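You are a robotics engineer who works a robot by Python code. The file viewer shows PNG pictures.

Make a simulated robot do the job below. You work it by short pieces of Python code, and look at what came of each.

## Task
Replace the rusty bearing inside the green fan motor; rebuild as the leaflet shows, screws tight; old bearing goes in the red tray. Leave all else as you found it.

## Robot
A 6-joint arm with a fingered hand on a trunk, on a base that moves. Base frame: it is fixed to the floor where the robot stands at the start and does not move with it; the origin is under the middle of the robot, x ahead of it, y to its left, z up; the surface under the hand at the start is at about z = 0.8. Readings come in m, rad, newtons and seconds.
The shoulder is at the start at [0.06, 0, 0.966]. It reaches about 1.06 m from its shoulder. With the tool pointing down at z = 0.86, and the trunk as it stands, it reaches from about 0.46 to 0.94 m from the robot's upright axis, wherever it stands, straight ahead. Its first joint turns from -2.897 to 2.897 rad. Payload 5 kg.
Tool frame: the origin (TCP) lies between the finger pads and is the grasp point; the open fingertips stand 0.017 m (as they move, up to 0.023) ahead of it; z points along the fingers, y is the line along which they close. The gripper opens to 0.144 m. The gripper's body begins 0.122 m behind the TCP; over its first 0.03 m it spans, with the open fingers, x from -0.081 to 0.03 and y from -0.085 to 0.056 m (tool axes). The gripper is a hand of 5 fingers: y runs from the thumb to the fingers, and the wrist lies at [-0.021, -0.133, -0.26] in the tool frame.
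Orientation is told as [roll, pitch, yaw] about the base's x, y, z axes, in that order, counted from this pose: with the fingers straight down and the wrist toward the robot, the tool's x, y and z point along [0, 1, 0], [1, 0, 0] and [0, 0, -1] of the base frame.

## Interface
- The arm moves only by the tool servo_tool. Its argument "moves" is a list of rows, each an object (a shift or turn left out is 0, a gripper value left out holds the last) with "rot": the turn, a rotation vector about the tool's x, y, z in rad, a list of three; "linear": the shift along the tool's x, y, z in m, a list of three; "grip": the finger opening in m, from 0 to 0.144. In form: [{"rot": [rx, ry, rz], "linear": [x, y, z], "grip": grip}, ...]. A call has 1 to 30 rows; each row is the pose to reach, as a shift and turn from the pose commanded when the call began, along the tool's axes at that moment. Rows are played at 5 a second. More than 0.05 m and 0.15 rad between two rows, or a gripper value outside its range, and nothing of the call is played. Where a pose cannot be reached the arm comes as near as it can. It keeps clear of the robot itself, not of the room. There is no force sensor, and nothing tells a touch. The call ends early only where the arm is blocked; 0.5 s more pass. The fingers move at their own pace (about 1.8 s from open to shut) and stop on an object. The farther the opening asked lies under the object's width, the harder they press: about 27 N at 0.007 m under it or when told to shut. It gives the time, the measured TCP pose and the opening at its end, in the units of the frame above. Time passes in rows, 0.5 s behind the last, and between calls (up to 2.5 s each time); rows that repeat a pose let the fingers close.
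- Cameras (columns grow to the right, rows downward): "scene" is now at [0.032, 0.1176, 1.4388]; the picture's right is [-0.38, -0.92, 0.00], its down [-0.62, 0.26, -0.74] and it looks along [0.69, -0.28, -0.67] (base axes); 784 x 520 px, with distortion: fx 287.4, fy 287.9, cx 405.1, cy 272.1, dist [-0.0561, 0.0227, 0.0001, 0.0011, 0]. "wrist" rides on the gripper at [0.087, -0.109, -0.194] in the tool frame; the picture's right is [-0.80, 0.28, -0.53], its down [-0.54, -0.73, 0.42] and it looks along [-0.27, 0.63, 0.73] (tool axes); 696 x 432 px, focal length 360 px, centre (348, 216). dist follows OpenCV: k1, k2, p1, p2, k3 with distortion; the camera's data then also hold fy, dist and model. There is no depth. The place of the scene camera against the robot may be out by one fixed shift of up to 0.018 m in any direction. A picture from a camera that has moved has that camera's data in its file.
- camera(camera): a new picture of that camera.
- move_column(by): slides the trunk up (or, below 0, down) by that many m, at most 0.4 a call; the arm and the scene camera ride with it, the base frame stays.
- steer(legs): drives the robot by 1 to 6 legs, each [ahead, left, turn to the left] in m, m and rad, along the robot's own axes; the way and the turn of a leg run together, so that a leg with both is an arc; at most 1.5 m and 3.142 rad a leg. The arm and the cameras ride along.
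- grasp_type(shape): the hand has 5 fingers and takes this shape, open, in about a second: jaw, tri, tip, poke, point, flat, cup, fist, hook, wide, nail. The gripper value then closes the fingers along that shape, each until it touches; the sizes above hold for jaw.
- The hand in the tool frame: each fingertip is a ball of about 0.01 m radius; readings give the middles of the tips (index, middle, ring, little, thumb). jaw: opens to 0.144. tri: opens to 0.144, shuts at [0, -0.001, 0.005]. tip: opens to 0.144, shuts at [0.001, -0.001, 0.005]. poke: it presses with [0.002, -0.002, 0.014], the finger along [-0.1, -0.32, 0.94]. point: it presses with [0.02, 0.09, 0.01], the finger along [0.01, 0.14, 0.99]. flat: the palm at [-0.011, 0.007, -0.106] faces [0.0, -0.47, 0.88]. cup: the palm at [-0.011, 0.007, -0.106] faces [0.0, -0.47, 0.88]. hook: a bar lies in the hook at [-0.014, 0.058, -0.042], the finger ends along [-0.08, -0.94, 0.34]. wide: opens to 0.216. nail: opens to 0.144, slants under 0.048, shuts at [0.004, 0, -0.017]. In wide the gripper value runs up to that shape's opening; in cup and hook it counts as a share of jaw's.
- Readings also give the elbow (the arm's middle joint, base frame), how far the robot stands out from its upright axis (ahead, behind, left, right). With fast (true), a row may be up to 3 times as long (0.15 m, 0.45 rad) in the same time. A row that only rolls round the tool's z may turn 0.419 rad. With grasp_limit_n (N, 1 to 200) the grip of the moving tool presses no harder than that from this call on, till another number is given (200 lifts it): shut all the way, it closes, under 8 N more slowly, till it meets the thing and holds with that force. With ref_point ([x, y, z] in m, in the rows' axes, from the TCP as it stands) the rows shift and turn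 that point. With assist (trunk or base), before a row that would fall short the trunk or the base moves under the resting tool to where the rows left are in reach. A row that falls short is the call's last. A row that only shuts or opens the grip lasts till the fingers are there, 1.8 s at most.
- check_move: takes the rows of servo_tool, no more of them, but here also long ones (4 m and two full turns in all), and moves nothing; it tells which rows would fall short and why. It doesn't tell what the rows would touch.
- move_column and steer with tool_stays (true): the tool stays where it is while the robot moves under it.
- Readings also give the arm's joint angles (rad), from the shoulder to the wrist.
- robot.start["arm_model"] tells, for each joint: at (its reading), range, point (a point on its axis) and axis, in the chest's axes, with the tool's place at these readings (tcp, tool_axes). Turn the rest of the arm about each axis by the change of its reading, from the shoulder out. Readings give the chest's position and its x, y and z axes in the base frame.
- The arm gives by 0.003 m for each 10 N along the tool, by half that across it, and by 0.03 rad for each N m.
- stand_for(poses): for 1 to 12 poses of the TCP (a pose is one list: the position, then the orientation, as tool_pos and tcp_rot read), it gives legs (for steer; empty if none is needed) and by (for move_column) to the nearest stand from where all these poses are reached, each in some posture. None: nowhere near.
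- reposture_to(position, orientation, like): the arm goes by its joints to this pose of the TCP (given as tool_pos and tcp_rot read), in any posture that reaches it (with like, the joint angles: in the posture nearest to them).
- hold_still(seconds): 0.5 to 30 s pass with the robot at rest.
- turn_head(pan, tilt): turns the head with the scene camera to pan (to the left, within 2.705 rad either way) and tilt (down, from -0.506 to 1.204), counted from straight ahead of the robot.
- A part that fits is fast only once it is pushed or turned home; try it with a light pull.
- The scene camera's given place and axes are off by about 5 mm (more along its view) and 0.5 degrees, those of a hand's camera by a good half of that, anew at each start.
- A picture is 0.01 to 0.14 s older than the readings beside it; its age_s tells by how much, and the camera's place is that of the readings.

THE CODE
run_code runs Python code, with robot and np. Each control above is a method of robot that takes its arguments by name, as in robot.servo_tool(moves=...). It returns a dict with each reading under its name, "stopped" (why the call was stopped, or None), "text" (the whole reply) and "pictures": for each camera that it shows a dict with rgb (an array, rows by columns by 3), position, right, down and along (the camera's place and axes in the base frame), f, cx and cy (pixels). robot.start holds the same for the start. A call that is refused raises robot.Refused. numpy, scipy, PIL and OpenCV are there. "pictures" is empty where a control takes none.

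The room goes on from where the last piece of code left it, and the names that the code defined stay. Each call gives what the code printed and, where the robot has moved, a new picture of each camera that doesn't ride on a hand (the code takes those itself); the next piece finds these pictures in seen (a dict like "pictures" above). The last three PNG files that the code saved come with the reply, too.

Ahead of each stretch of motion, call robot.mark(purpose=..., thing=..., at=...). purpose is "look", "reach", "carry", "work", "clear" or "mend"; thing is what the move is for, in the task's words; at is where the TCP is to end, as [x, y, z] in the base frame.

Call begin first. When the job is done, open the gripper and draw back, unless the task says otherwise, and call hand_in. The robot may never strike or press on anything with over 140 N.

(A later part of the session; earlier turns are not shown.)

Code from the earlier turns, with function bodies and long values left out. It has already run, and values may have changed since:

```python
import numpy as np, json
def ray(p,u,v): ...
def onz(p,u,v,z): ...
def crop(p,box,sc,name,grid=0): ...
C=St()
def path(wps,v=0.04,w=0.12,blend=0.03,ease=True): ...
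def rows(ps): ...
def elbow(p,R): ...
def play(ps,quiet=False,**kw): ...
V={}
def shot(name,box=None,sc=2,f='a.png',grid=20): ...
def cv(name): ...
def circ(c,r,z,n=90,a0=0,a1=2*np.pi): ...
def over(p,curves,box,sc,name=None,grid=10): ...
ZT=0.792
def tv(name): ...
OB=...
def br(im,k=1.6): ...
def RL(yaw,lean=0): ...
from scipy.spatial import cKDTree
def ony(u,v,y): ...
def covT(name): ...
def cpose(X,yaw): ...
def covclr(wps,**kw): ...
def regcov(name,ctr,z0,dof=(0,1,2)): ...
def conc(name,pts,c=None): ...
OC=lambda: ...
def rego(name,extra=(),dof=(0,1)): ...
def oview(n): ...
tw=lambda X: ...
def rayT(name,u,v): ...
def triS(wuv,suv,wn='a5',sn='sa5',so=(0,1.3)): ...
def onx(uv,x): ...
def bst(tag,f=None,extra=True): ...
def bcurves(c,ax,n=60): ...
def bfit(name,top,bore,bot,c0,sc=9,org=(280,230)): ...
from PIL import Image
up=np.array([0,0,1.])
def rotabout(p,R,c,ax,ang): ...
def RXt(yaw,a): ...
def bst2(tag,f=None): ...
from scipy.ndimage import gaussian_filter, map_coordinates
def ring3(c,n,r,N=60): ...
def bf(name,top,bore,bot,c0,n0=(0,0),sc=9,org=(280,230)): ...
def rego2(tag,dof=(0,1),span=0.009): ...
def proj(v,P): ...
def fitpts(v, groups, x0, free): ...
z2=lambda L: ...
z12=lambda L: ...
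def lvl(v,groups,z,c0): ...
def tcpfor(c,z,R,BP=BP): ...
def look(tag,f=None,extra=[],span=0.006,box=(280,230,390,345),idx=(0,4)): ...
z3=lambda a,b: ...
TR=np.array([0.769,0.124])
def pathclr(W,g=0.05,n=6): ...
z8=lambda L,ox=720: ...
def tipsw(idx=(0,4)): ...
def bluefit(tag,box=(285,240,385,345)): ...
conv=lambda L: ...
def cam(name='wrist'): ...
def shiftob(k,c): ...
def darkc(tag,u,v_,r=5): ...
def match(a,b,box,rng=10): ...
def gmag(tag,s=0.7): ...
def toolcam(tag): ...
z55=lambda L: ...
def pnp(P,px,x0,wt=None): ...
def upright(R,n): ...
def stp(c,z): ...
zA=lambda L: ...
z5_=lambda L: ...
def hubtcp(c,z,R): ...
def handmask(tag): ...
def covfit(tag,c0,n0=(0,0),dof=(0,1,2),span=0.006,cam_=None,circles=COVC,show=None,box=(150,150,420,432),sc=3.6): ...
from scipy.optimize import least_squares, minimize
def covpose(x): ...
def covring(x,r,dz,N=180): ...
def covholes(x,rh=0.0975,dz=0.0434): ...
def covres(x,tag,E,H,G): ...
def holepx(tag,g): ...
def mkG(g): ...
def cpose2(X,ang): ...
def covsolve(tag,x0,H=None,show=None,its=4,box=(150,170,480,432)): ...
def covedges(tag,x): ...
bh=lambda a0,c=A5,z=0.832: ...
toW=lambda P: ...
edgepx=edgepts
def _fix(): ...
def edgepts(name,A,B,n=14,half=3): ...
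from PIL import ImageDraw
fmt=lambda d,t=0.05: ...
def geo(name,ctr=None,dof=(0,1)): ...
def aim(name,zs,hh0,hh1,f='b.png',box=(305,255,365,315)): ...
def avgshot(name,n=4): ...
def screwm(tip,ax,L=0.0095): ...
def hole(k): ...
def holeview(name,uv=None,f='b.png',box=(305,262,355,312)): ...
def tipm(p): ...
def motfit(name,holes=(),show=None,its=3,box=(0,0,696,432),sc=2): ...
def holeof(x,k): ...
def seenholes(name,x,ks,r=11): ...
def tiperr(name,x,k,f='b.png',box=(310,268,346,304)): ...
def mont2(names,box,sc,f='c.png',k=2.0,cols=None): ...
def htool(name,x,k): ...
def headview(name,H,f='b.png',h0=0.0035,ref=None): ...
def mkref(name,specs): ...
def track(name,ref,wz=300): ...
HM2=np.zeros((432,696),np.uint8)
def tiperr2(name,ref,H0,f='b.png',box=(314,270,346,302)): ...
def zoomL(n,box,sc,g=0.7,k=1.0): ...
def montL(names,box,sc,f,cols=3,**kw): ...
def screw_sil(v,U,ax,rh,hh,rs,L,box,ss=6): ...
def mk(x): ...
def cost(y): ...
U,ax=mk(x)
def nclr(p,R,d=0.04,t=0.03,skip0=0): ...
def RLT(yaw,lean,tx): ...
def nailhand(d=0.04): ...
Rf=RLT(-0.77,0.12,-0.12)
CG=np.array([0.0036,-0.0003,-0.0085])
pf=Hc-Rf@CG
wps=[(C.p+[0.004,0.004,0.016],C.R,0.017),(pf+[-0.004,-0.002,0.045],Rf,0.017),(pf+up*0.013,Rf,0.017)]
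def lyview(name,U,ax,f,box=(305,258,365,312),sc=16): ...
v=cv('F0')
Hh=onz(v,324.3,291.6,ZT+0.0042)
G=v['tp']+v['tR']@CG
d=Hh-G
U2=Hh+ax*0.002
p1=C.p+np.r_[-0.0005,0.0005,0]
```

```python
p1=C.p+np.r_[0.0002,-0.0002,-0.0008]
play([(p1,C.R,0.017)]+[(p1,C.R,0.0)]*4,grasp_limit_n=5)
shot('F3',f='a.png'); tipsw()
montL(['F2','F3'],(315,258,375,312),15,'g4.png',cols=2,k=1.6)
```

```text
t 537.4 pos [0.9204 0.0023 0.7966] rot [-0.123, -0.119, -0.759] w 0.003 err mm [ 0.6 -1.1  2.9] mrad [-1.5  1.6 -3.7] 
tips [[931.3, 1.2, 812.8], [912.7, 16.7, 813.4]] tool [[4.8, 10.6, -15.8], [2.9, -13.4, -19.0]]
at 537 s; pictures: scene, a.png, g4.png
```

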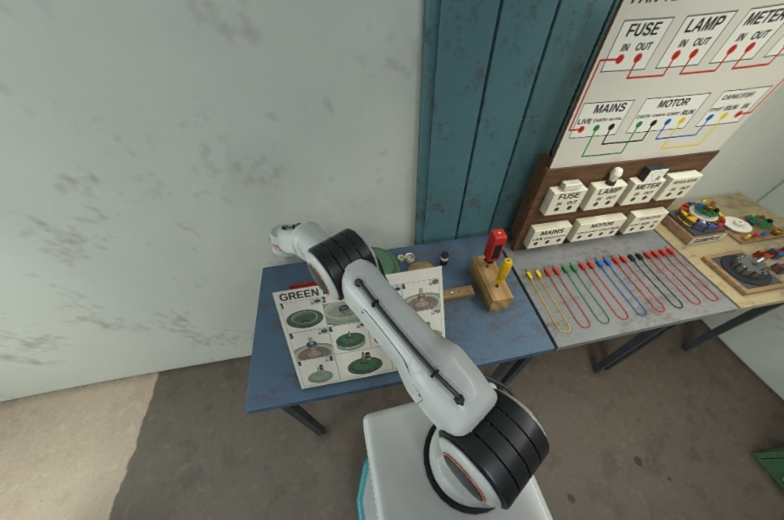

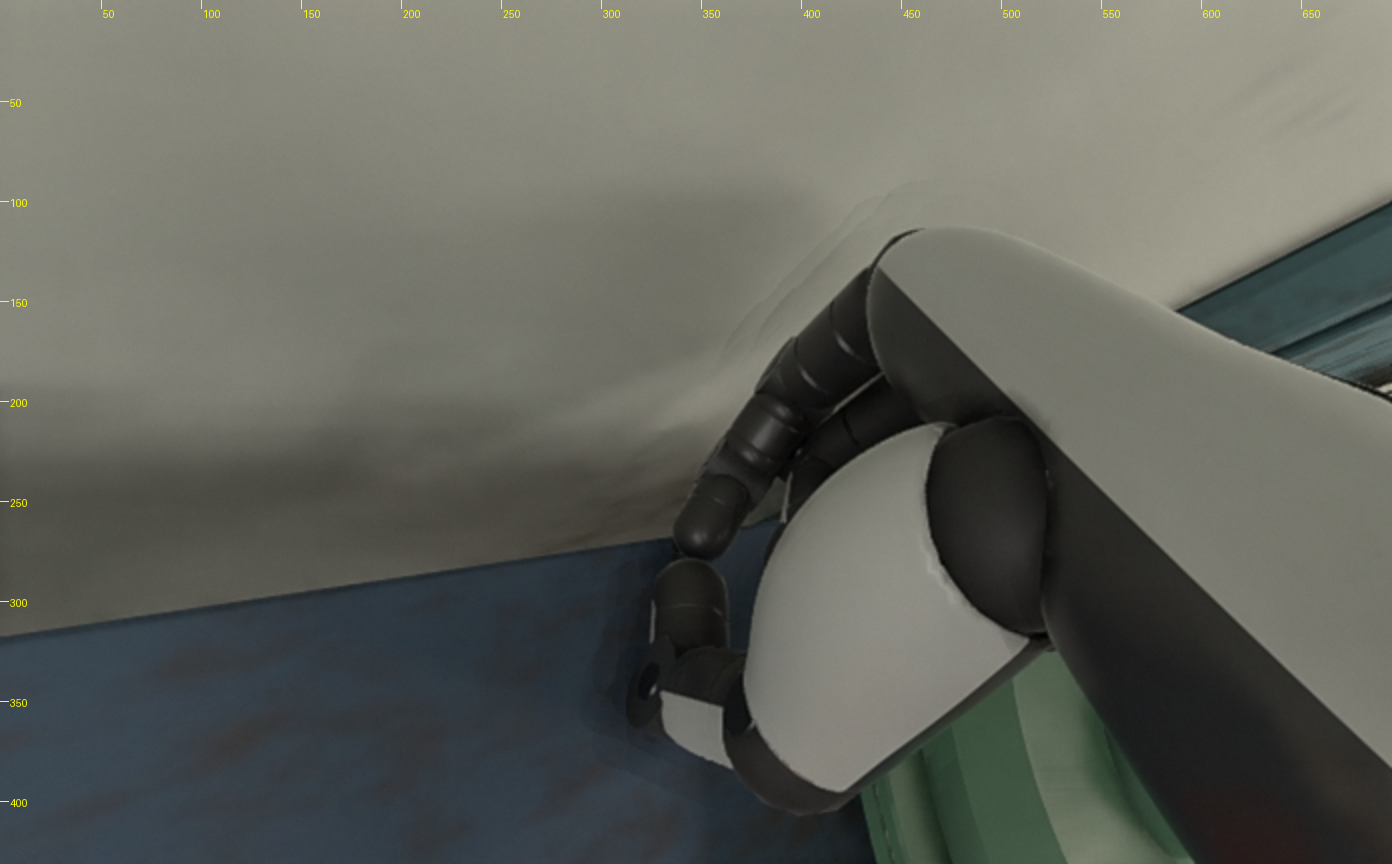

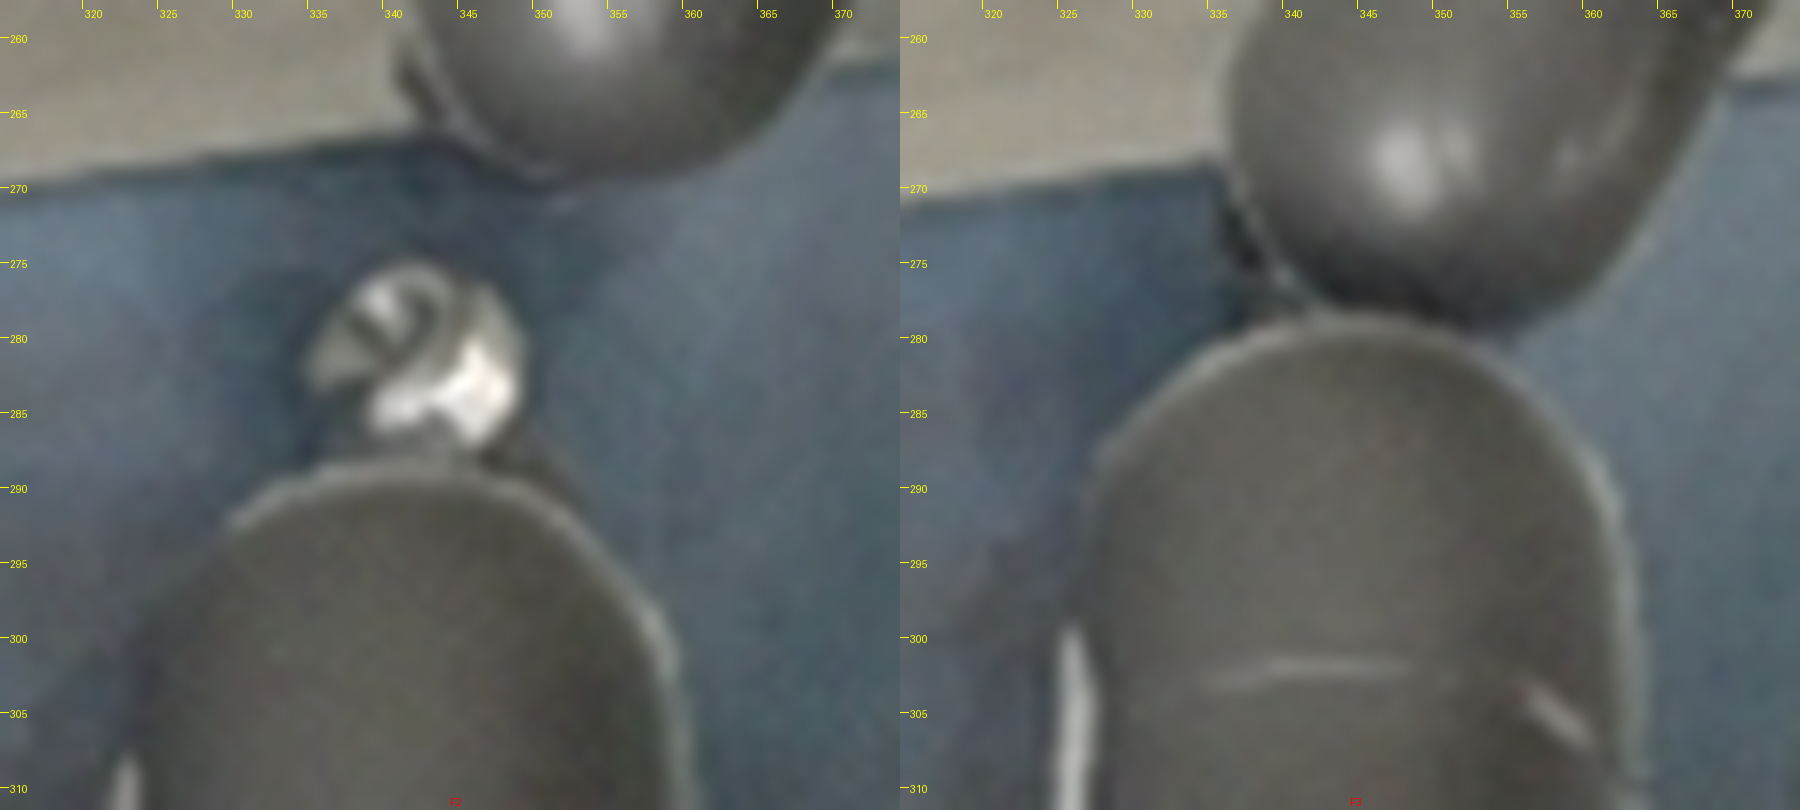

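```python
p1=C.p.copy()
play([(p1+up*0.002,C.R,0.0),(p1+up*0.004,C.R,0.0),(p1+[-0.003,0.005,0.006],C.R,0.0),(p1+[-0.008,0.015,0.008],C.R,0.0),(p1+[-0.015,0.028,0.014],C.R,0.0),(p1+[-0.02,0.036,0.024],C.R,0.0)])
shot('F4',f='a.png'); tipsw()
montL(['F3','F4'],(315,258,375,312),15,'g5.png',cols=2,k=1.6)
```

```text
t 539.1 pos [0.8995 0.0374 0.8187] rot [-0.123, -0.119, -0.757] w 0.0028 err mm [-0.3 -2.   1. ] mrad [-1.5  1.6 -1.7] 
tips [[910.5, 36.3, 834.9], [891.8, 51.8, 835.5]] tool [[4.8, 10.6, -15.8], [2.9, -13.4, -19.0]]
at 539 s; pictures: scene, a.png, g5.png
```

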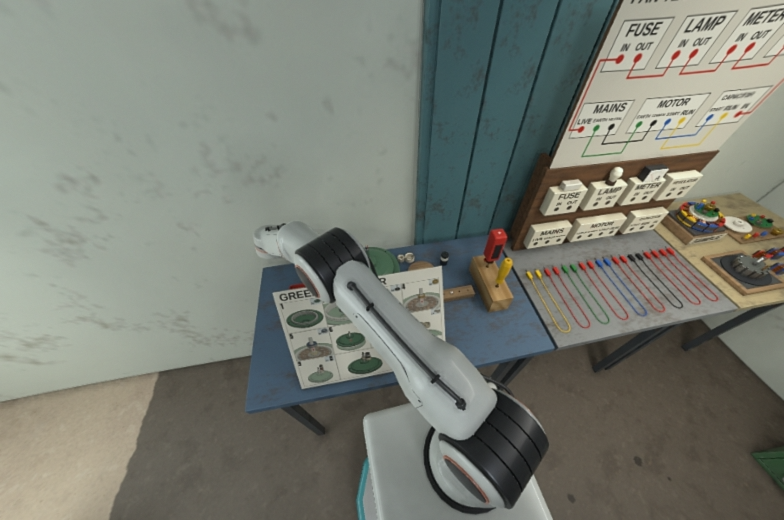

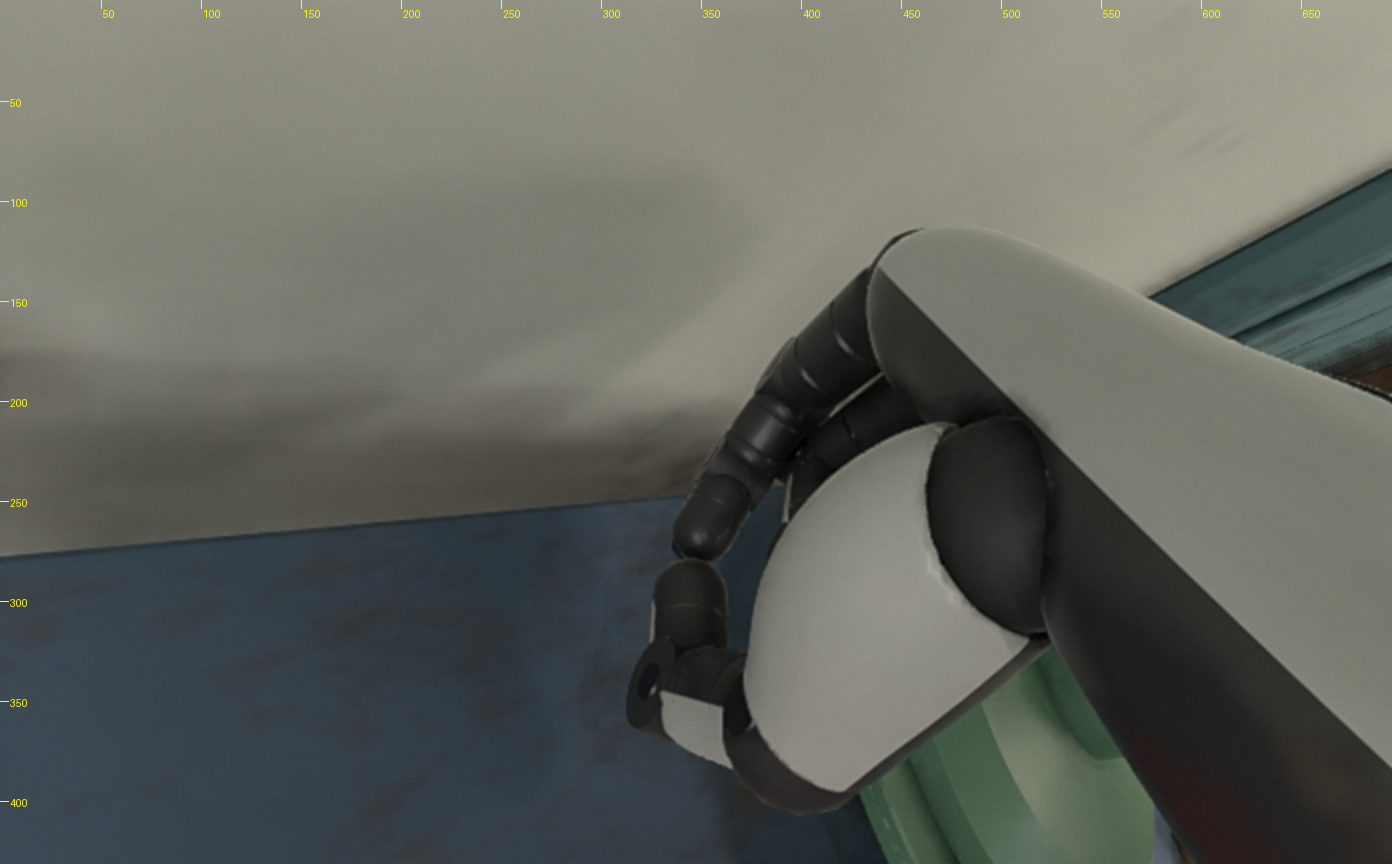

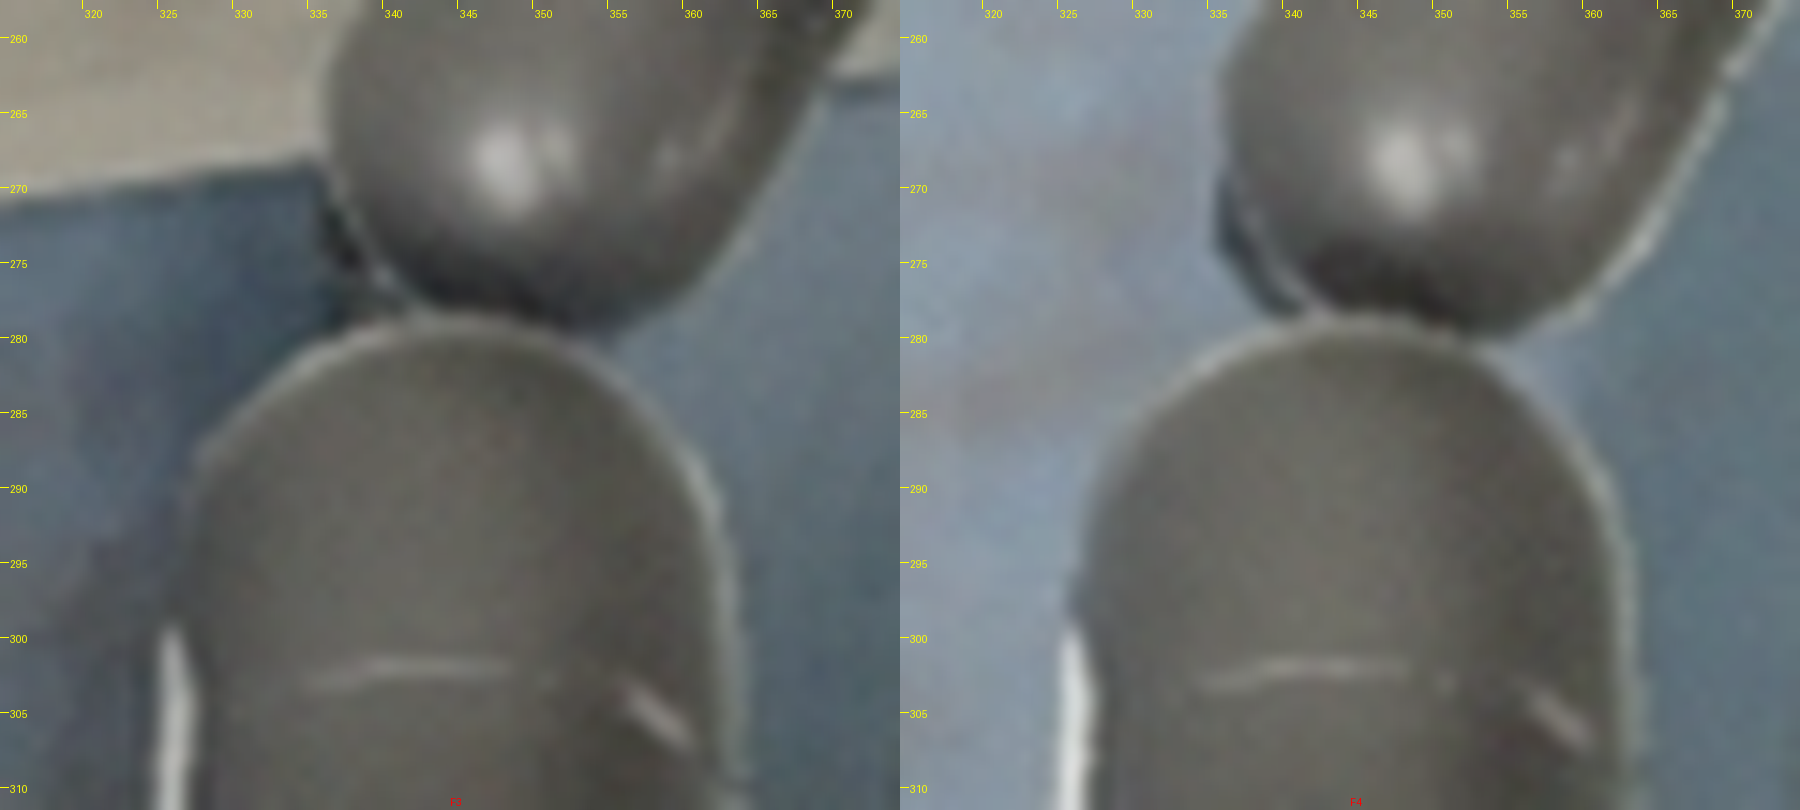

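```python
def ringfit(tags):
    x0=np.array([0.767,-0.283,0.822,0.045,0.0125]); 
    def f(x):
        s=0
        for t in tags:
            v=cv(t); gm=GM[t]
            for r in (x[3],x[4]):
                P=proj(v,circ(x[:2],r,x[2],90)); ok=(P[:,0]>3)&(P[:,0]<692)&(P[:,1]>3)&(P[:,1]<428); P=P[ok]
                if len(P): s+=(map_coordinates(gm,[P[:,1],P[:,0]],order=1)*(HM2[P[:,1].astype(int),P[:,0].astype(int)]==0)).sum()
        return -s
    GM={t:np.sqrt(gmag(t,1.0)) for t in tags}; best=None
    for z in (0.815,0.82,0.825,0.83):
        for r in (0.042,0.046,0.05):
            x1=x0.copy(); x1[2]=z; x1[3]=r
            o=minimize(lambda y:f(x1+y*1e-3),np.zeros(5),method='Nelder-Mead',options=dict(initial_simplex=np.vstack([np.zeros(5),np.eye(5)*2])))
            if best is None or o.fun<best[0]: best=(o.fun,x1+o.x*1e-3)
    return best[1]
RG=ringfit(['C6','C4','D4','E0']); print(RG.round(4))
ims=[over(cv(t),[circ(RG[:2],RG[3],RG[2],60),circ(RG[:2],RG[4],RG[2],20),circ(RG[:2],RG[3],ZT,60)],b,3,None,50) for t,b in (('C6',(280,90,460,230)),('D4',(80,0,260,140)))]
W_=Image.new('RGB',(1080,420)); W_.paste(ims[0],(0,0)); W_.paste(ims[1],(540,0)); br(W_,1.4).save('g6.png')
```

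```text
[ 0.7676 -0.2852  0.8185  0.0486  0.0137]
at 539 s; pictures: g6.png
```

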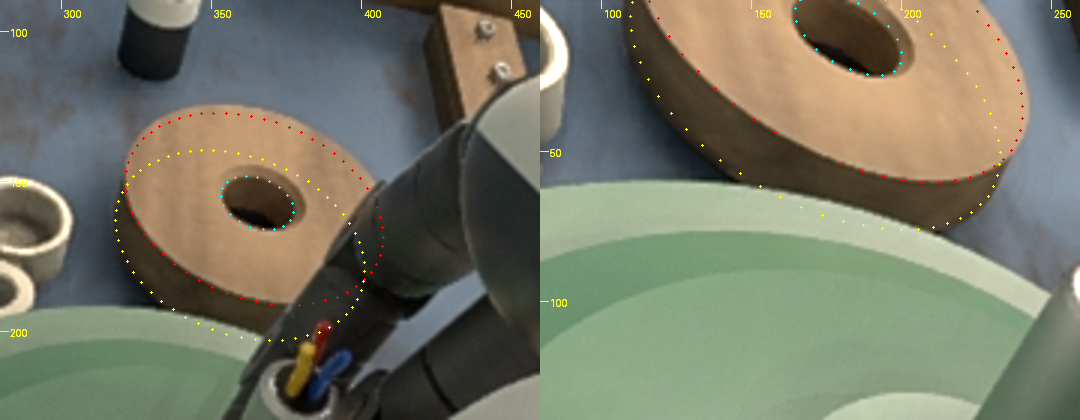

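```python
def tri(obs):
    A=np.zeros((3,3));b=np.zeros(3)
    for t,u,w_ in obs:
        v=cv(t);d=ray(v,u,w_);d=d/np.linalg.norm(d);M=np.eye(3)-np.outer(d,d);A+=M;b+=M@v['position']
    return np.linalg.solve(A,b)
c0=tri([('C6',367.3,155.5),('C4',354.5,178),('C5',364,165.5),('D4',184,11)]); print(c0)
x=np.r_[c0,0.05,0.0155]
tags=['C6','C4','C5','D4','D8','E0']
for it in range(4):
    E=[]
    for t in tags:
        v=cv(t)
        for j in (3,4):
            uv=proj(v,circ(x[:2],x[j],x[2],90)); 
            ok=(uv[:,0]>4)&(uv[:,0]<690)&(uv[:,1]>4)&(uv[:,1]<426)
            if ok.sum()<5: continue
            e,s,n=edgepx(t,uv,half=3 if it<2 else 2); u=np.clip(uv.astype(int),0,[695,431]); g=V[t]['rgb'][u[:,1],u[:,0]].astype(float)
            ok&=(HM2[u[:,1],u[:,0]]==0)&(s>4)&~((g[:,1]>g[:,0]*1.1)&(g[:,1]>g[:,2]*1.1)); E.append((t,j,e[ok]))
    def f(y): return np.concatenate([(np.array([np.linalg.norm(onz(cv(t),a,b,y[2])[:2]-y[:2]) for a,b in e])-y[j])*1000 for t,j,e in E if len(e)])
    o=least_squares(f,x,loss='cauchy',f_scale=0.5,x_scale=1e-3); x=o.x; print(x.round(4),np.median(abs(o.fun)).round(2))
RG=x
ims=[over(cv(t),[circ(RG[:2],RG[3],RG[2],60),circ(RG[:2],RG[4],RG[2],20),circ(RG[:2],RG[3],ZT,60)],b,3,None,50) for t,b in (('C6',(280,90,460,230)),('D4',(80,0,260,140)),('E0',(40,292,220,432)))]
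W_=Image.new('RGB',(1620,420)); [W_.paste(im,(540*i,0)) for i,im in enumerate(ims)]; br(W_,1.4).save('g7.png')
```

```text
[ 0.7642 -0.2905  0.8148]
[ 0.7674 -0.284   0.8219  0.0501  0.0161] 0.57
[ 0.7676 -0.2835  0.8224  0.05    0.0161] 0.5
[ 0.7677 -0.2835  0.8224  0.05    0.0163] 0.48
[ 0.7677 -0.2836  0.8224  0.0499  0.0163] 0.49
at 539 s; pictures: g7.png
```

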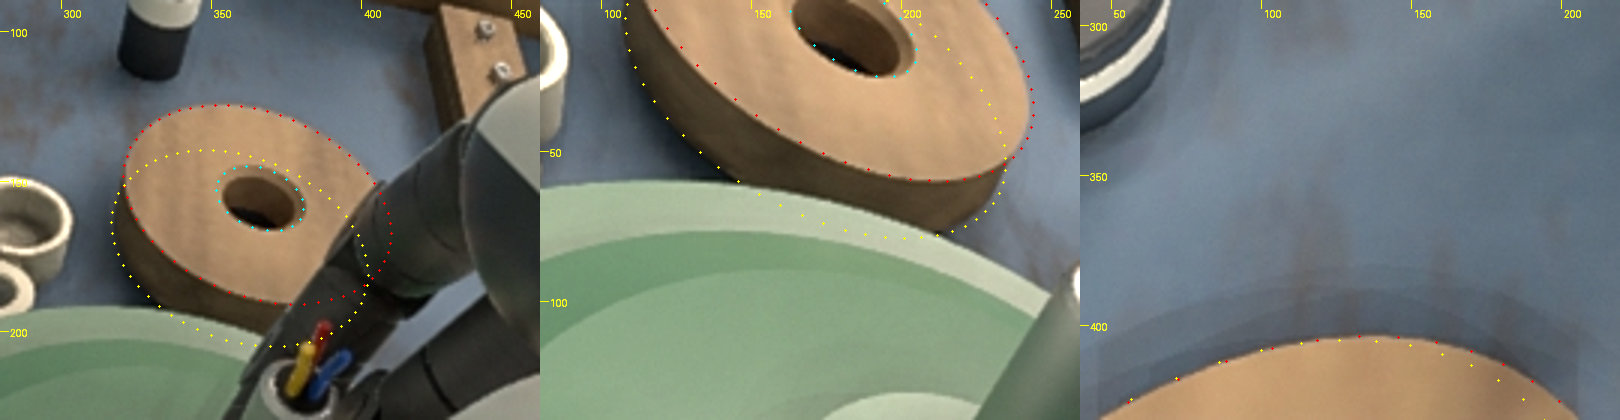

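```python
RC=np.array([0.7675,-0.284]); ZW=0.822
OB['ring']=np.vstack([circ(RC,r,ZW,int(r*2500)) for r in np.arange(0.016,0.0501,0.0034)])
OB['holder']=np.vstack([circ((0.8577,-0.2283),0.012,0.817,20),circ((0.8518,-0.261),0.019,0.822,30)])
OB['rackb']=np.array([[0.6535+dx+(y+0.37)*0.042,y,z] for dx in np.linspace(-0.015,0.015,7) for y in np.arange(-0.437,-0.302,0.005) for z in (0.8218,0.829)])
KDa={k:cKDTree(v_) for k,v_ in OB.items() if k not in('coverP','stator','rotor','rack')}
Y1=0.74; Y2=Y1-np.pi; hd=np.array([-np.sin(Y1),np.cos(Y1)])
Hs=np.r_[RC+0.036*hd,ZW+0.0043]
for lean in (0.0,0.12):
    R_=RLT(Y1,lean,-0.08); print('set',lean,nclr(Hs-R_@CG,R_,0.04,0.04))
for th in (0.7,0.8,0.85,0.9):
    R_=RLT(Y2,-th,-0.06); p_=Hs-R_@CG; print('Q',th,p_.round(3),nclr(p_,R_,0.04,0.04))
R_=RLT(Y2,-0.82,-0.06); p_=Hs-R_@CG
print(robot.check_move(moves=rows([(np.array([0.8,-0.1,1.02]),RL(-1.4,0),0.02),(p_+up*0.1,R_,0.02),(p_,R_,0.02)]))['text'])
for yaw,lean in ((-0.81,0.4),(-0.6,0.4),(-0.6,0.55),(-0.45,0.55),(-0.45,0.7)):
    R_=RL(yaw,lean); p_=hole('FL')+up*0.006-R_@CG; print('FL',yaw,lean,nclr(p_,R_,0.036,0.04), robot.check_move(moves=rows([(p_,R_,0.0)]))['text'][:60])
```

```text
set 0.0 {'leaf': (0.009, 44), 'dome': (0.025, 2), 'ring': (0.002, 1), 'rackb': (0.029, 6), 'table': (0.03, 5)}
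set 0.12 {'leaf': (-0.002, 44), 'dome': (0.023, 2), 'ring': (0.002, 1), 'rackb': (0.029, 6), 'table': (0.03, 5)}
Q 0.7 [ 0.744 -0.26   0.818] {'dome': (-0.002, 6), 'ring': (-0.0, 1), 'table': (0.014, 19)}
Q 0.8 [ 0.745 -0.261  0.818] {'dome': (-0.004, 6), 'ring': (-0.001, 1), 'table': (0.006, 19)}
Q 0.85 [ 0.745 -0.261  0.818] {'dome': (-0.005, 6), 'ring': (-0.001, 1), 'table': (0.002, 19)}
Q 0.9 [ 0.746 -0.261  0.818] {'dome': (-0.006, 6), 'ring': (-0.001, 1), 'table': (-0.001, 19)}
would fall short: row 2, 3 (row 2: joint 6 at its end (1 is at the shoulder); short by 0.008 m and 0.052 rad; another posture of the arm reaches the last pose; with assist the robot looks for a place from which the rows are in reach)
fingertips at the last pose, as now bent (base frame): [[0.733, -0.261, 0.834], [0.707, -0.206, 0.865], [0.695, -0.185, 0.854], [0.685, -0.173, 0.848], [0.749, -0.244, 0.833]]
FL -0.81 0.4 {'wall': (0.015, 4), 'dome': (0.003, 0), 'table': (0.05, 5)} every row is in reach
fingertips at the last pose, as now be
FL -0.6 0.4 {'wall': (0.017, 4), 'dome': (0.003, 1), 'table': (0.05, 5)} every row is in reach
fingertips at the last pose, as now be
FL -0.6 0.55 {'wall': (0.011, 4), 'dome': (0.002, 0), 'table': (0.049, 5)} every row is in reach
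fingertips at the last pose, as now be
FL -0.45 0.55 {'wall': (0.015, 4), 'dome': (0.001, 1), 'table': (0.049, 5)} every row is in reach
fingertips at the last pose, as now be
FL -0.45 0.7 {'wall': (0.01, 4), 'dome': (0.002, 1), 'table': (0.048, 5)} every row is in reach
fingertips at the last pose, as now be
at 539 s; pictures: scene
```

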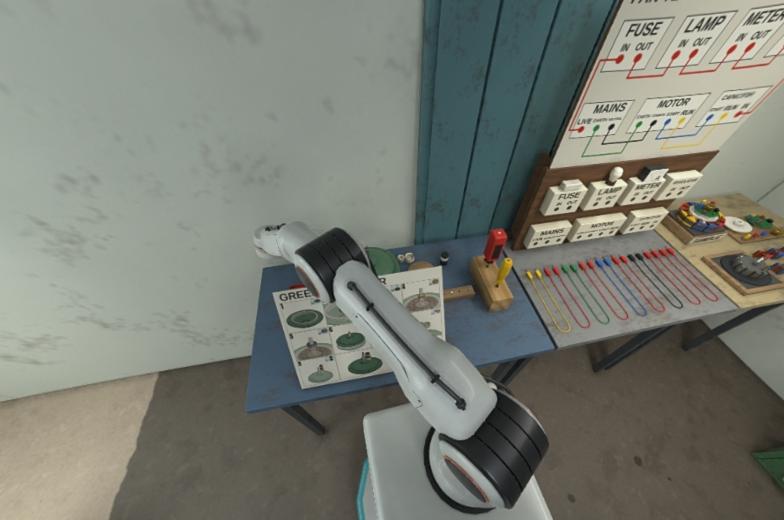

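```python
for Y2 in (-2.4,-2.6,-2.8,-3.0):
    Y1=Y2+np.pi; hd=np.array([-np.sin(Y1),np.cos(Y1)]); a0=np.arctan2(hd[1],hd[0])
    for da in (0.6,1.0):
        Hs=np.r_[RC+0.034*np.array([np.cos(a0+da),np.sin(a0+da)]),ZW+0.0043]
        R_=RLT(Y1,0.0,-0.06); cs=nclr(Hs-R_@CG,R_,0.04,0.02); cs.pop('ring',None); cs.pop('table')
        out=[]
        for th in (0.7,0.8):
            R_=RLT(Y2,-th,-0.06); p_=Hs-R_@CG; c=nclr(p_,R_,0.04,0.02); c.pop('ring',None)
            Q,r=nailhand(0.04); cr=(KDa['ring'].query(p_+Q@R_.T)[0]-r)[2:]
            t=robot.check_move(moves=rows([(np.array([0.8,-0.1,1.02]),RL(-1.4,0),0.02),(p_+up*0.06,R_,0.02),(p_,R_,0.02)]))['text'].split('\n')[0]
            out.append((th,c,round(cr.min(),3),'ok' if 'every' in t else t[t.find('joint'):][:62]))
        print(Y2,da,Hs.round(3),cs); [print('    ',o) for o in out]
```

```text
-2.4 0.6 [ 0.734 -0.276  0.826] {'leaf': (0.014, 44)}
     (0.7, {'dome': (0.017, 6), 'table': (0.014, 19)}, 0.004, 'joint 6 at its end (1 is at the shoulder); short by 0.051 m an')
     (0.8, {'dome': (0.013, 7), 'table': (0.006, 19)}, 0.003, 'joint 6 at its end (1 is at the shoulder); short by 0.024 m an')
-2.4 1.0 [ 0.734 -0.29   0.826] {}
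     (0.7, {'table': (0.014, 19)}, 0.004, 'joint 6 at its end (1 is at the shoulder); short by 0.06 m and')
     (0.8, {'dome': (0.02, 7), 'table': (0.006, 19)}, 0.003, 'joint 6 at its end (1 is at the shoulder); short by 0.026 m an')
-2.6 0.6 [ 0.737 -0.27   0.826] {'leaf': (-0.0, 44), 'rackb': (0.02, 6)}
     (0.7, {'shaft': (0.014, 41), 'dome': (0.013, 6), 'table': (0.014, 19)}, 0.004, 'ok')
     (0.8, {'dome': (0.01, 7), 'table': (0.006, 19)}, 0.003, 'joint 6 at its end (1 is at the shoulder); short by 0.006 m an')
-2.6 1.0 [ 0.734 -0.283  0.826] {'leaf': (-0.002, 44), 'rackb': (0.016, 6)}
     (0.7, {'shaft': (0.012, 42), 'dome': (0.019, 7), 'table': (0.014, 19)}, 0.004, 'ok')
     (0.8, {'shaft': (0.019, 42), 'dome': (0.014, 7), 'table': (0.006, 19)}, 0.003, 'joint 6 at its end (1 is at the shoulder); short by 0.009 m an')
-2.8 0.6 [ 0.74  -0.264  0.826] {'leaf': (0.005, 44)}
     (0.7, {'shaft': (-0.023, 41), 'dome': (-0.002, 20), 'table': (0.014, 19)}, 0.004, 'ok')
     (0.8, {'shaft': (-0.015, 41), 'dome': (-0.002, 20), 'table': (0.006, 19)}, 0.003, 'ok')
-2.8 1.0 [ 0.734 -0.276  0.826] {'leaf': (0.001, 44), 'rackb': (0.017, 6)}
     (0.7, {'shaft': (-0.017, 41), 'dome': (0.011, 20), 'table': (0.014, 19)}, 0.004, 'ok')
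     (0.8, {'shaft': (-0.014, 41), 'dome': (0.008, 22), 'table': (0.006, 19)}, 0.003, 'ok')
-3.0 0.6 [ 0.745 -0.259  0.826] {'leaf': (-0.011, 43)}
     (0.7, {'shaft': (-0.031, 41), 'dome': (-0.006, 20), 'table': (0.014, 19)}, 0.004, 'ok')
     (0.8, {'shaft': (-0.03, 41), 'dome': (-0.007, 16), 'table': (0.006, 19)}, 0.003, 'ok')
-3.0 1.0 [ 0.737 -0.27   0.826] {'leaf': (-0.003, 43)}
     (0.7, {'shaft': (-0.031, 41), 'dome': (-0.008, 20), 'table': (0.014, 19)}, 0.004, 'ok')
     (0.8, {'shaft': (-0.038, 41), 'dome': (-0.009, 20), 'table': (0.006, 19)}, 0.003, 'ok')
at 539 s; pictures: scene
```

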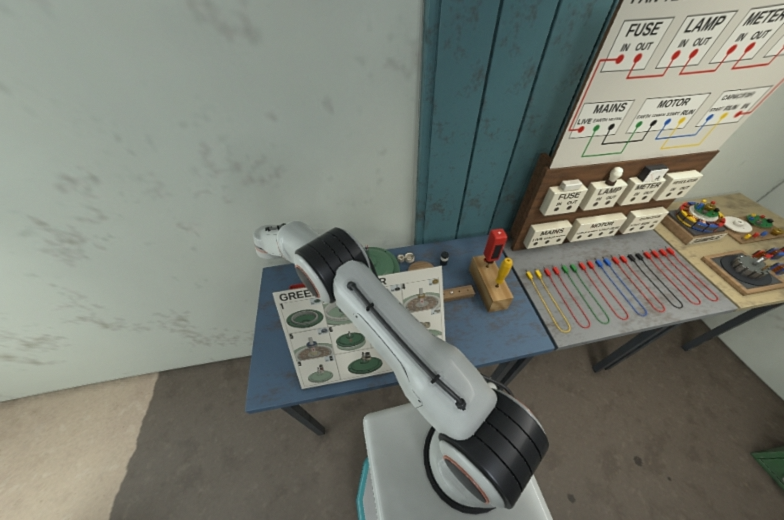

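```python
print(onz(cv('D4'),392,418,0.82).round(3),onz(cv('D11'),400,412,0.82).round(3))
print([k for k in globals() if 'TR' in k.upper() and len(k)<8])
S_=robot.camera(camera='scene')['pictures']['scene']
cand=[k for k,p in V.items() if 'cp' in p and p['cp'][1]>0.0]; print([(k,V[k]['cp'].round(3).tolist()) for k in cand])
```

```text
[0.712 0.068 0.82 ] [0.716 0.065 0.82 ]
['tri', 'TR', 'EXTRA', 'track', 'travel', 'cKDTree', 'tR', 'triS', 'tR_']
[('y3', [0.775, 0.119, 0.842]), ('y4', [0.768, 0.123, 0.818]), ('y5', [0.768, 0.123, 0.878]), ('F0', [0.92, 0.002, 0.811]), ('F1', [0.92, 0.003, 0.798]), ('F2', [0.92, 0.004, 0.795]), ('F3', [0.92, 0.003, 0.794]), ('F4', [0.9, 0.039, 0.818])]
at 539 s; pictures: none, as the robot has not moved
```

```python
print(TR)
def gridover(name,z,xs,ys,f):
    v=cv(name); im=crop(v,(0,0,696,432),2,None,0); d=ImageDraw.Draw(im)
    for x in xs:
        for y in ys:
            P=np.array([x,y,z]); 
            if (P-v['position'])@v['along']<0.03: continue
            u=(proj(v,P)[0]+.5)*2; d.ellipse([u[0]-2,u[1]-2,u[0]+2,u[1]+2],fill=(255,255,0)); d.text((u[0]+3,u[1]),'%.2f,%.2f'%(x,y),fill=(255,255,0))
    br(im,1.3).save(f)
gridover('y5',ZT,np.arange(0.65,0.96,0.05),np.arange(-0.05,0.36,0.05),'g8.png')
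```

```text
[0.769 0.124]
at 539 s; pictures: g8.png
```

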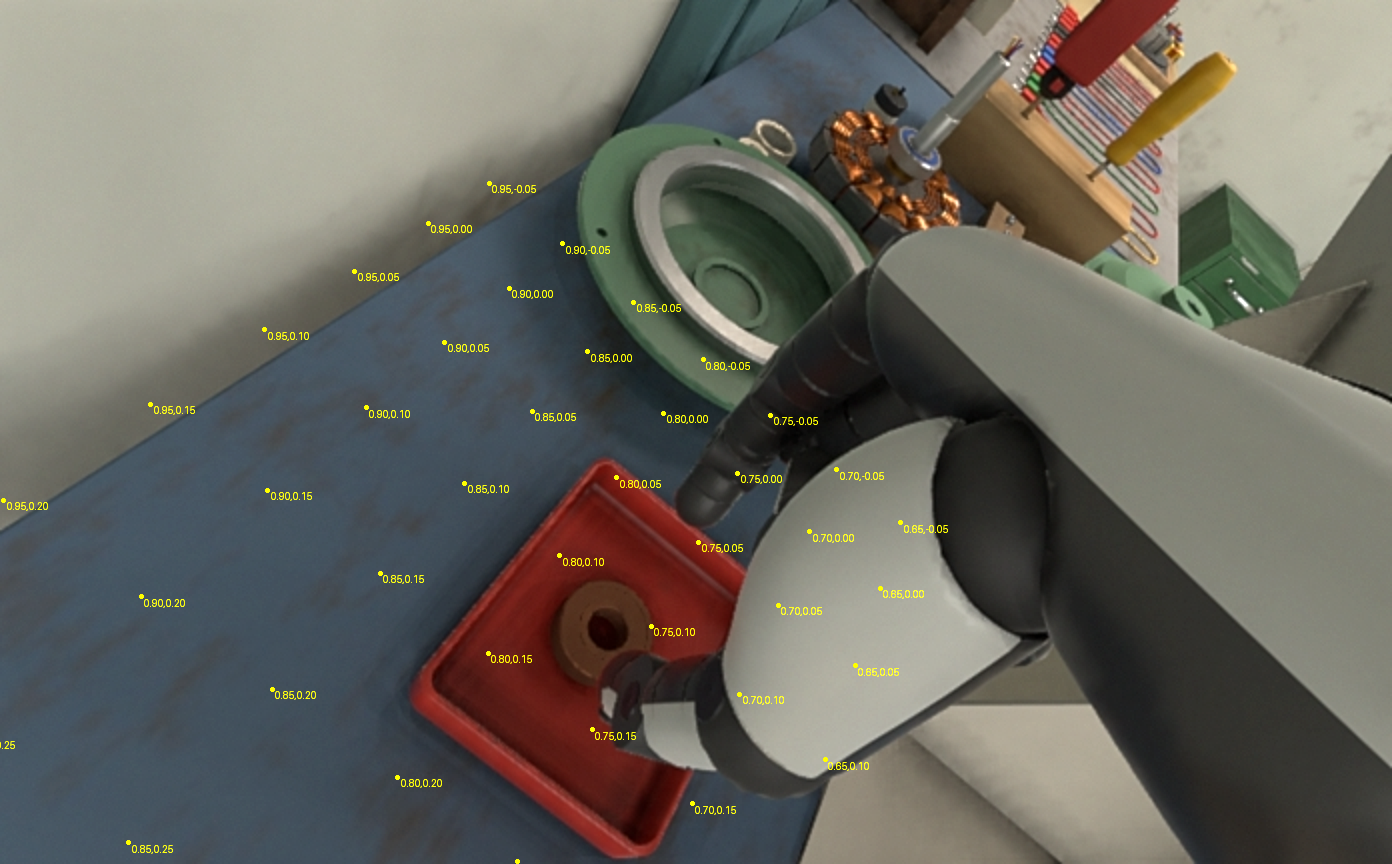

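```python
best=[]
for Y2 in (-2.48,-2.54,-2.6):
    Y1=Y2+np.pi; hd=np.array([-np.sin(Y1),np.cos(Y1)]); a0=np.arctan2(hd[1],hd[0])
    for da in (0.8,1.1):
        Hs=np.r_[RC+0.033*np.array([np.cos(a0+da),np.sin(a0+da)]),ZW+0.0043]
        R_=RLT(Y1,-0.06,0.0); cs=nclr(Hs-R_@CG,R_,0.04,0.025); cs.pop('ring',None); cs.pop('table')
        out=[]
        for th,tx in ((0.62,-0.06),(0.7,-0.06),(0.7,-0.12)):
            R_=RLT(Y2,-th,tx); p_=Hs-R_@CG; c=nclr(p_,R_,0.04,0.025); c.pop('ring',None)
            Q,r=nailhand(0.04); cr=(KDa['ring'].query(p_+Q@R_.T)[0]-r)[2:]
            t=robot.check_move(moves=rows([(np.array([0.8,-0.1,1.02]),RL(-1.4,0),0.02),(p_+up*0.03,R_,0.02),(p_,R_,0.02)]))['text'].split('\n')[0]
            out.append((th,tx,c,round(cr.min(),3),'ok' if 'every' in t else t[t.find('joint'):][:72]))
        print(Y2,da,Hs.round(3),cs); [print('    ',o) for o in out]
print(robot.start['arm_model'])
```

```text
-2.48 0.8 [ 0.735 -0.28   0.826] {'leaf': (0.015, 44), 'rackb': (0.023, 6)}
     (0.62, -0.06, {'dome': (0.022, 7), 'table': (0.021, 19)}, 0.005, 'ok')
     (0.7, -0.06, {'dome': (0.018, 7), 'table': (0.014, 19)}, 0.004, 'joint 6 at its end (1 is at the shoulder); short by 0.03 m and 0.017 rad')
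     (0.7, -0.12, {'shaft': (0.021, 42), 'dome': (0.015, 7), 'table': (0.015, 19)}, 0.003, 'ok')
-2.48 1.1 [ 0.735 -0.29   0.826] {'leaf': (0.022, 44), 'rackb': (0.024, 6)}
     (0.62, -0.06, {'table': (0.021, 19)}, 0.005, 'ok')
     (0.7, -0.06, {'dome': (0.023, 7), 'rackb': (0.024, 2), 'table': (0.014, 19)}, 0.004, 'joint 6 at its end (1 is at the shoulder); short by 0.006 m and 0.035 ra')
     (0.7, -0.12, {'shaft': (0.018, 42), 'dome': (0.02, 7), 'table': (0.015, 19)}, 0.003, 'ok')
-2.54 0.8 [ 0.735 -0.278  0.826] {'leaf': (0.01, 44), 'rackb': (0.022, 6)}
     (0.62, -0.06, {'shaft': (0.02, 42), 'dome': (0.021, 7), 'table': (0.021, 19)}, 0.005, 'ok')
     (0.7, -0.06, {'shaft': (0.023, 42), 'dome': (0.017, 7), 'table': (0.014, 19)}, 0.004, 'joint 6 at its end (1 is at the shoulder); short by 0.02 m and 0.017 rad')
     (0.7, -0.12, {'shaft': (0.011, 42), 'dome': (0.014, 7), 'table': (0.015, 19)}, 0.003, 'ok')
-2.54 1.1 [ 0.735 -0.288  0.826] {'leaf': (0.015, 44), 'rackb': (0.022, 6)}
     (0.62, -0.06, {'shaft': (0.019, 42), 'table': (0.021, 19)}, 0.005, 'ok')
     (0.7, -0.06, {'shaft': (0.02, 42), 'dome': (0.022, 7), 'rackb': (0.025, 2), 'table': (0.014, 19)}, 0.004, 'joint 6 at its end (1 is at the shoulder); short by 0.02 m and 0.017 rad')
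     (0.7, -0.12, {'shaft': (0.007, 42), 'dome': (0.019, 7), 'table': (0.015, 19)}, 0.003, 'ok')
-2.6 0.8 [ 0.735 -0.277  0.826] {'leaf': (0.007, 44), 'rackb': (0.021, 6)}
     (0.62, -0.06, {'shaft': (0.011, 42), 'dome': (0.02, 7), 'table': (0.021, 19)}, 0.005, 'ok')
     (0.7, -0.06, {'shaft': (0.013, 42), 'dome': (0.016, 7), 'table': (0.014, 19)}, 0.004, 'ok')
     (0.7, -0.12, {'shaft': (0.001, 42), 'dome': (0.013, 7), 'table': (0.015, 19)}, 0.003, 'ok')
-2.6 1.1 [ 0.735 -0.286  0.826] {'leaf': (0.009, 44), 'rackb': (0.021, 6)}
     (0.62, -0.06, {'shaft': (0.01, 42), 'dome': (0.025, 7), 'table': (0.021, 19)}, 0.005, 'ok')
     (0.7, -0.06, {'shaft': (0.01, 42), 'dome': (0.021, 7), 'table': (0.014, 19)}, 0.004, 'ok')
     (0.7, -0.12, {'shaft': (-0.003, 42), 'dome': (0.018, 7), 'table': (0.015, 19)}, 0.003, 'ok')
{'at': [0.82729, -0.36128, 0.0, 2.26212, 0.3454, 1.01753, -1.41616], 'range': [[-2.86234, 2.86234], [-1.46608, 2.05949], [0.0, 0.0], [0.03491, 2.56563], [-2.86234, 2.86234], [-2.86234, 2.86234], [-3.00197, 3.00197]], 'point': [[0.0599, 0.0, -0.1714], [0.0599, 0.0, 0.0002], [0.0345, 0.0276, 0.0995], [0.0, 0.0651, 0.345], [0.0927, -0.0357, 0.3395], [0.2713, -0.23, 0.2491], [0.3135, -0.23, 0.1932]], 'axis': [[0.0001, 0.0, -1.0], [0.7361, 0.6769, 0.0001], [0.0, 0.0, 0.0], [0.7361, 0.6769, 0.0001], [0.6404, -0.6964, -0.3239], [0.9843, 0.1333, 0.1155], [0.6018, -0.0001, -0.7986]], 'slides': [False, False, False, False, False, False, False], 'tcp': [0.4047, -0.2087, -0.0111], 'tool_axes': [[0.0001, 1.0, 0.0], [1.0, -0.0001, 0.0], [0.0, 0.0, -1.0]]}
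at 539 s; pictures: scene
```

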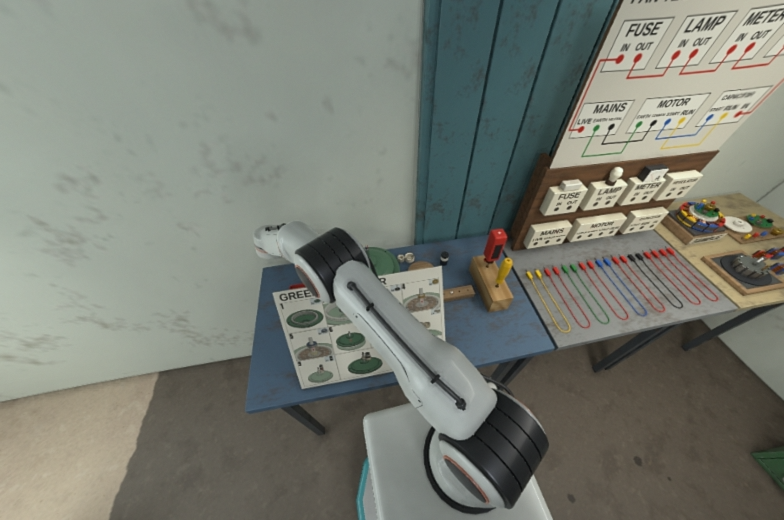

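```python
def armclr(p,R):
    wv,el,D=elbow(p,R); Q=np.array([el+(wv-el)*t for t in np.linspace(0,.9,10)]); rad=np.linspace(.07,.05,10)
    return {k:round((t.query(Q)[0]-rad).min(),3) for k,t in KDa.items() if k in('leaf','red','yel','shaft','wall')}
Y2=-2.48; Y1=Y2+np.pi
Hs=np.array([0.7352,-0.2885,ZW+0.0043])
for th in (0.55,0.62,0.66):
    R_=RLT(Y2,-th,-0.07); p_=Hs-R_@CG; print(th,armclr(p_,R_),elbow(p_,R_)[0].round(3))
Rs=RLT(Y1,-0.04,-0.03); ps_=Hs-Rs@CG; print(ps_,nclr(ps_,Rs,0.04),armclr(ps_,Rs))
wps=[(C.p+[-0.012,0.0,0.05],C.R,0.0),(np.array([0.865,0.0,0.98]),RLT(-0.65,0.06,-0.08),0.0),(np.array([0.80,-0.13,1.03]),RLT(-0.3,0.0,-0.05),0.0),(np.array([0.76,-0.25,1.0]),RLT(0.25,-0.04,-0.03),0.0),(ps_+[0.008,-0.004,0.07],RLT(0.62,-0.04,-0.03),0.0),(ps_+up*0.012,Rs,0.0)]
ps=path(wps,0.035,0.11,0.025); print(len(ps))
for p_,R_,g in ps:
    c=nclr(p_,R_,0.024,t=0.025); c.pop('table'); c.update({k:x_ for k,x_ in armclr(p_,R_).items() if x_<0.025}); 
    if c: print(p_.round(3),c)
print(robot.check_move(moves=rows(ps))['text'])
```

```text
0.55 {'leaf': 0.042, 'red': 0.338, 'yel': 0.356, 'wall': 0.189, 'shaft': 0.071} [ 0.763 -0.08   1.019]
0.62 {'leaf': 0.033, 'red': 0.345, 'yel': 0.361, 'wall': 0.197, 'shaft': 0.069} [ 0.755 -0.07   1.009]
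0.66 {'leaf': 0.027, 'red': 0.349, 'yel': 0.363, 'wall': 0.201, 'shaft': 0.069} [ 0.751 -0.064  1.002]
[ 0.7376 -0.2907  0.8177] {'leaf': (0.019, 44), 'ring': (0.002, 0), 'rackb': (0.022, 6), 'table': (0.032, 5)} {'leaf': 0.084, 'red': 0.081, 'yel': 0.101, 'wall': 0.257, 'shaft': 0.322}
21
[ 0.745 -0.293  0.88 ] {'leaf': (0.011, 44)}
[ 0.74  -0.292  0.847] {'leaf': (0.012, 44)}
[ 0.738 -0.291  0.83 ] {'leaf': (0.016, 44), 'ring': (0.014, 0)}
every row is in reach
fingertips at the last pose, as now bent (base frame): [[0.743, -0.282, 0.847], [0.742, -0.307, 0.91], [0.754, -0.329, 0.919], [0.762, -0.342, 0.927], [0.726, -0.297, 0.849]]
at 539 s; pictures: scene
```

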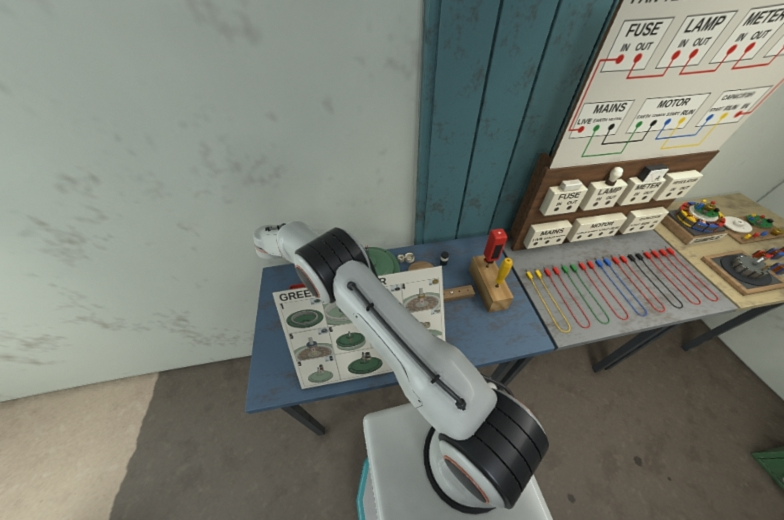

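```python
Hs=np.array([0.7358,-0.2905,ZW+0.0043]); ps_=Hs-Rs@CG
wps[4]=(ps_+[0.016,-0.010,0.07],RLT(0.66,-0.05,-0.02),0.0); wps[5]=(ps_+up*0.010,Rs,0.0)
ps=path(wps,0.035,0.11,0.025); print(min(nclr(p_,R_,0.024,t=1)['leaf'][0] for p_,R_,g in ps))
robot.mark(purpose='mend',thing='fallen screw',at=ps_.round(4).tolist())
play(ps)
shot('F5',f=None); tipsw()
v=cv('F5'); G=v['tp']+v['tR']@CG; print(G)
br(over(v,[circ(RC,0.0495,ZW,90),circ(RC,0.0155,ZW,40),np.r_[G[:2],ZW]],(0,0,696,432),2,None,50),1.2).save('a.png')
```

```text
0.018
t 544.4 pos [ 0.7381 -0.2926  0.8282] rot [0.045, -0.032, 0.657] w 0.0028 err mm [-0.1  0.1  0.5] mrad [ 5.2  1.4 -3.2] 
tips [[742.6, -283.9, 845.1], [725.8, -299.5, 846.9]] tool [[4.9, 9.4, -16.4], [2.9, -13.4, -19.0]]
[ 0.7348 -0.2904  0.8372]
at 544 s; pictures: scene, a.png
```

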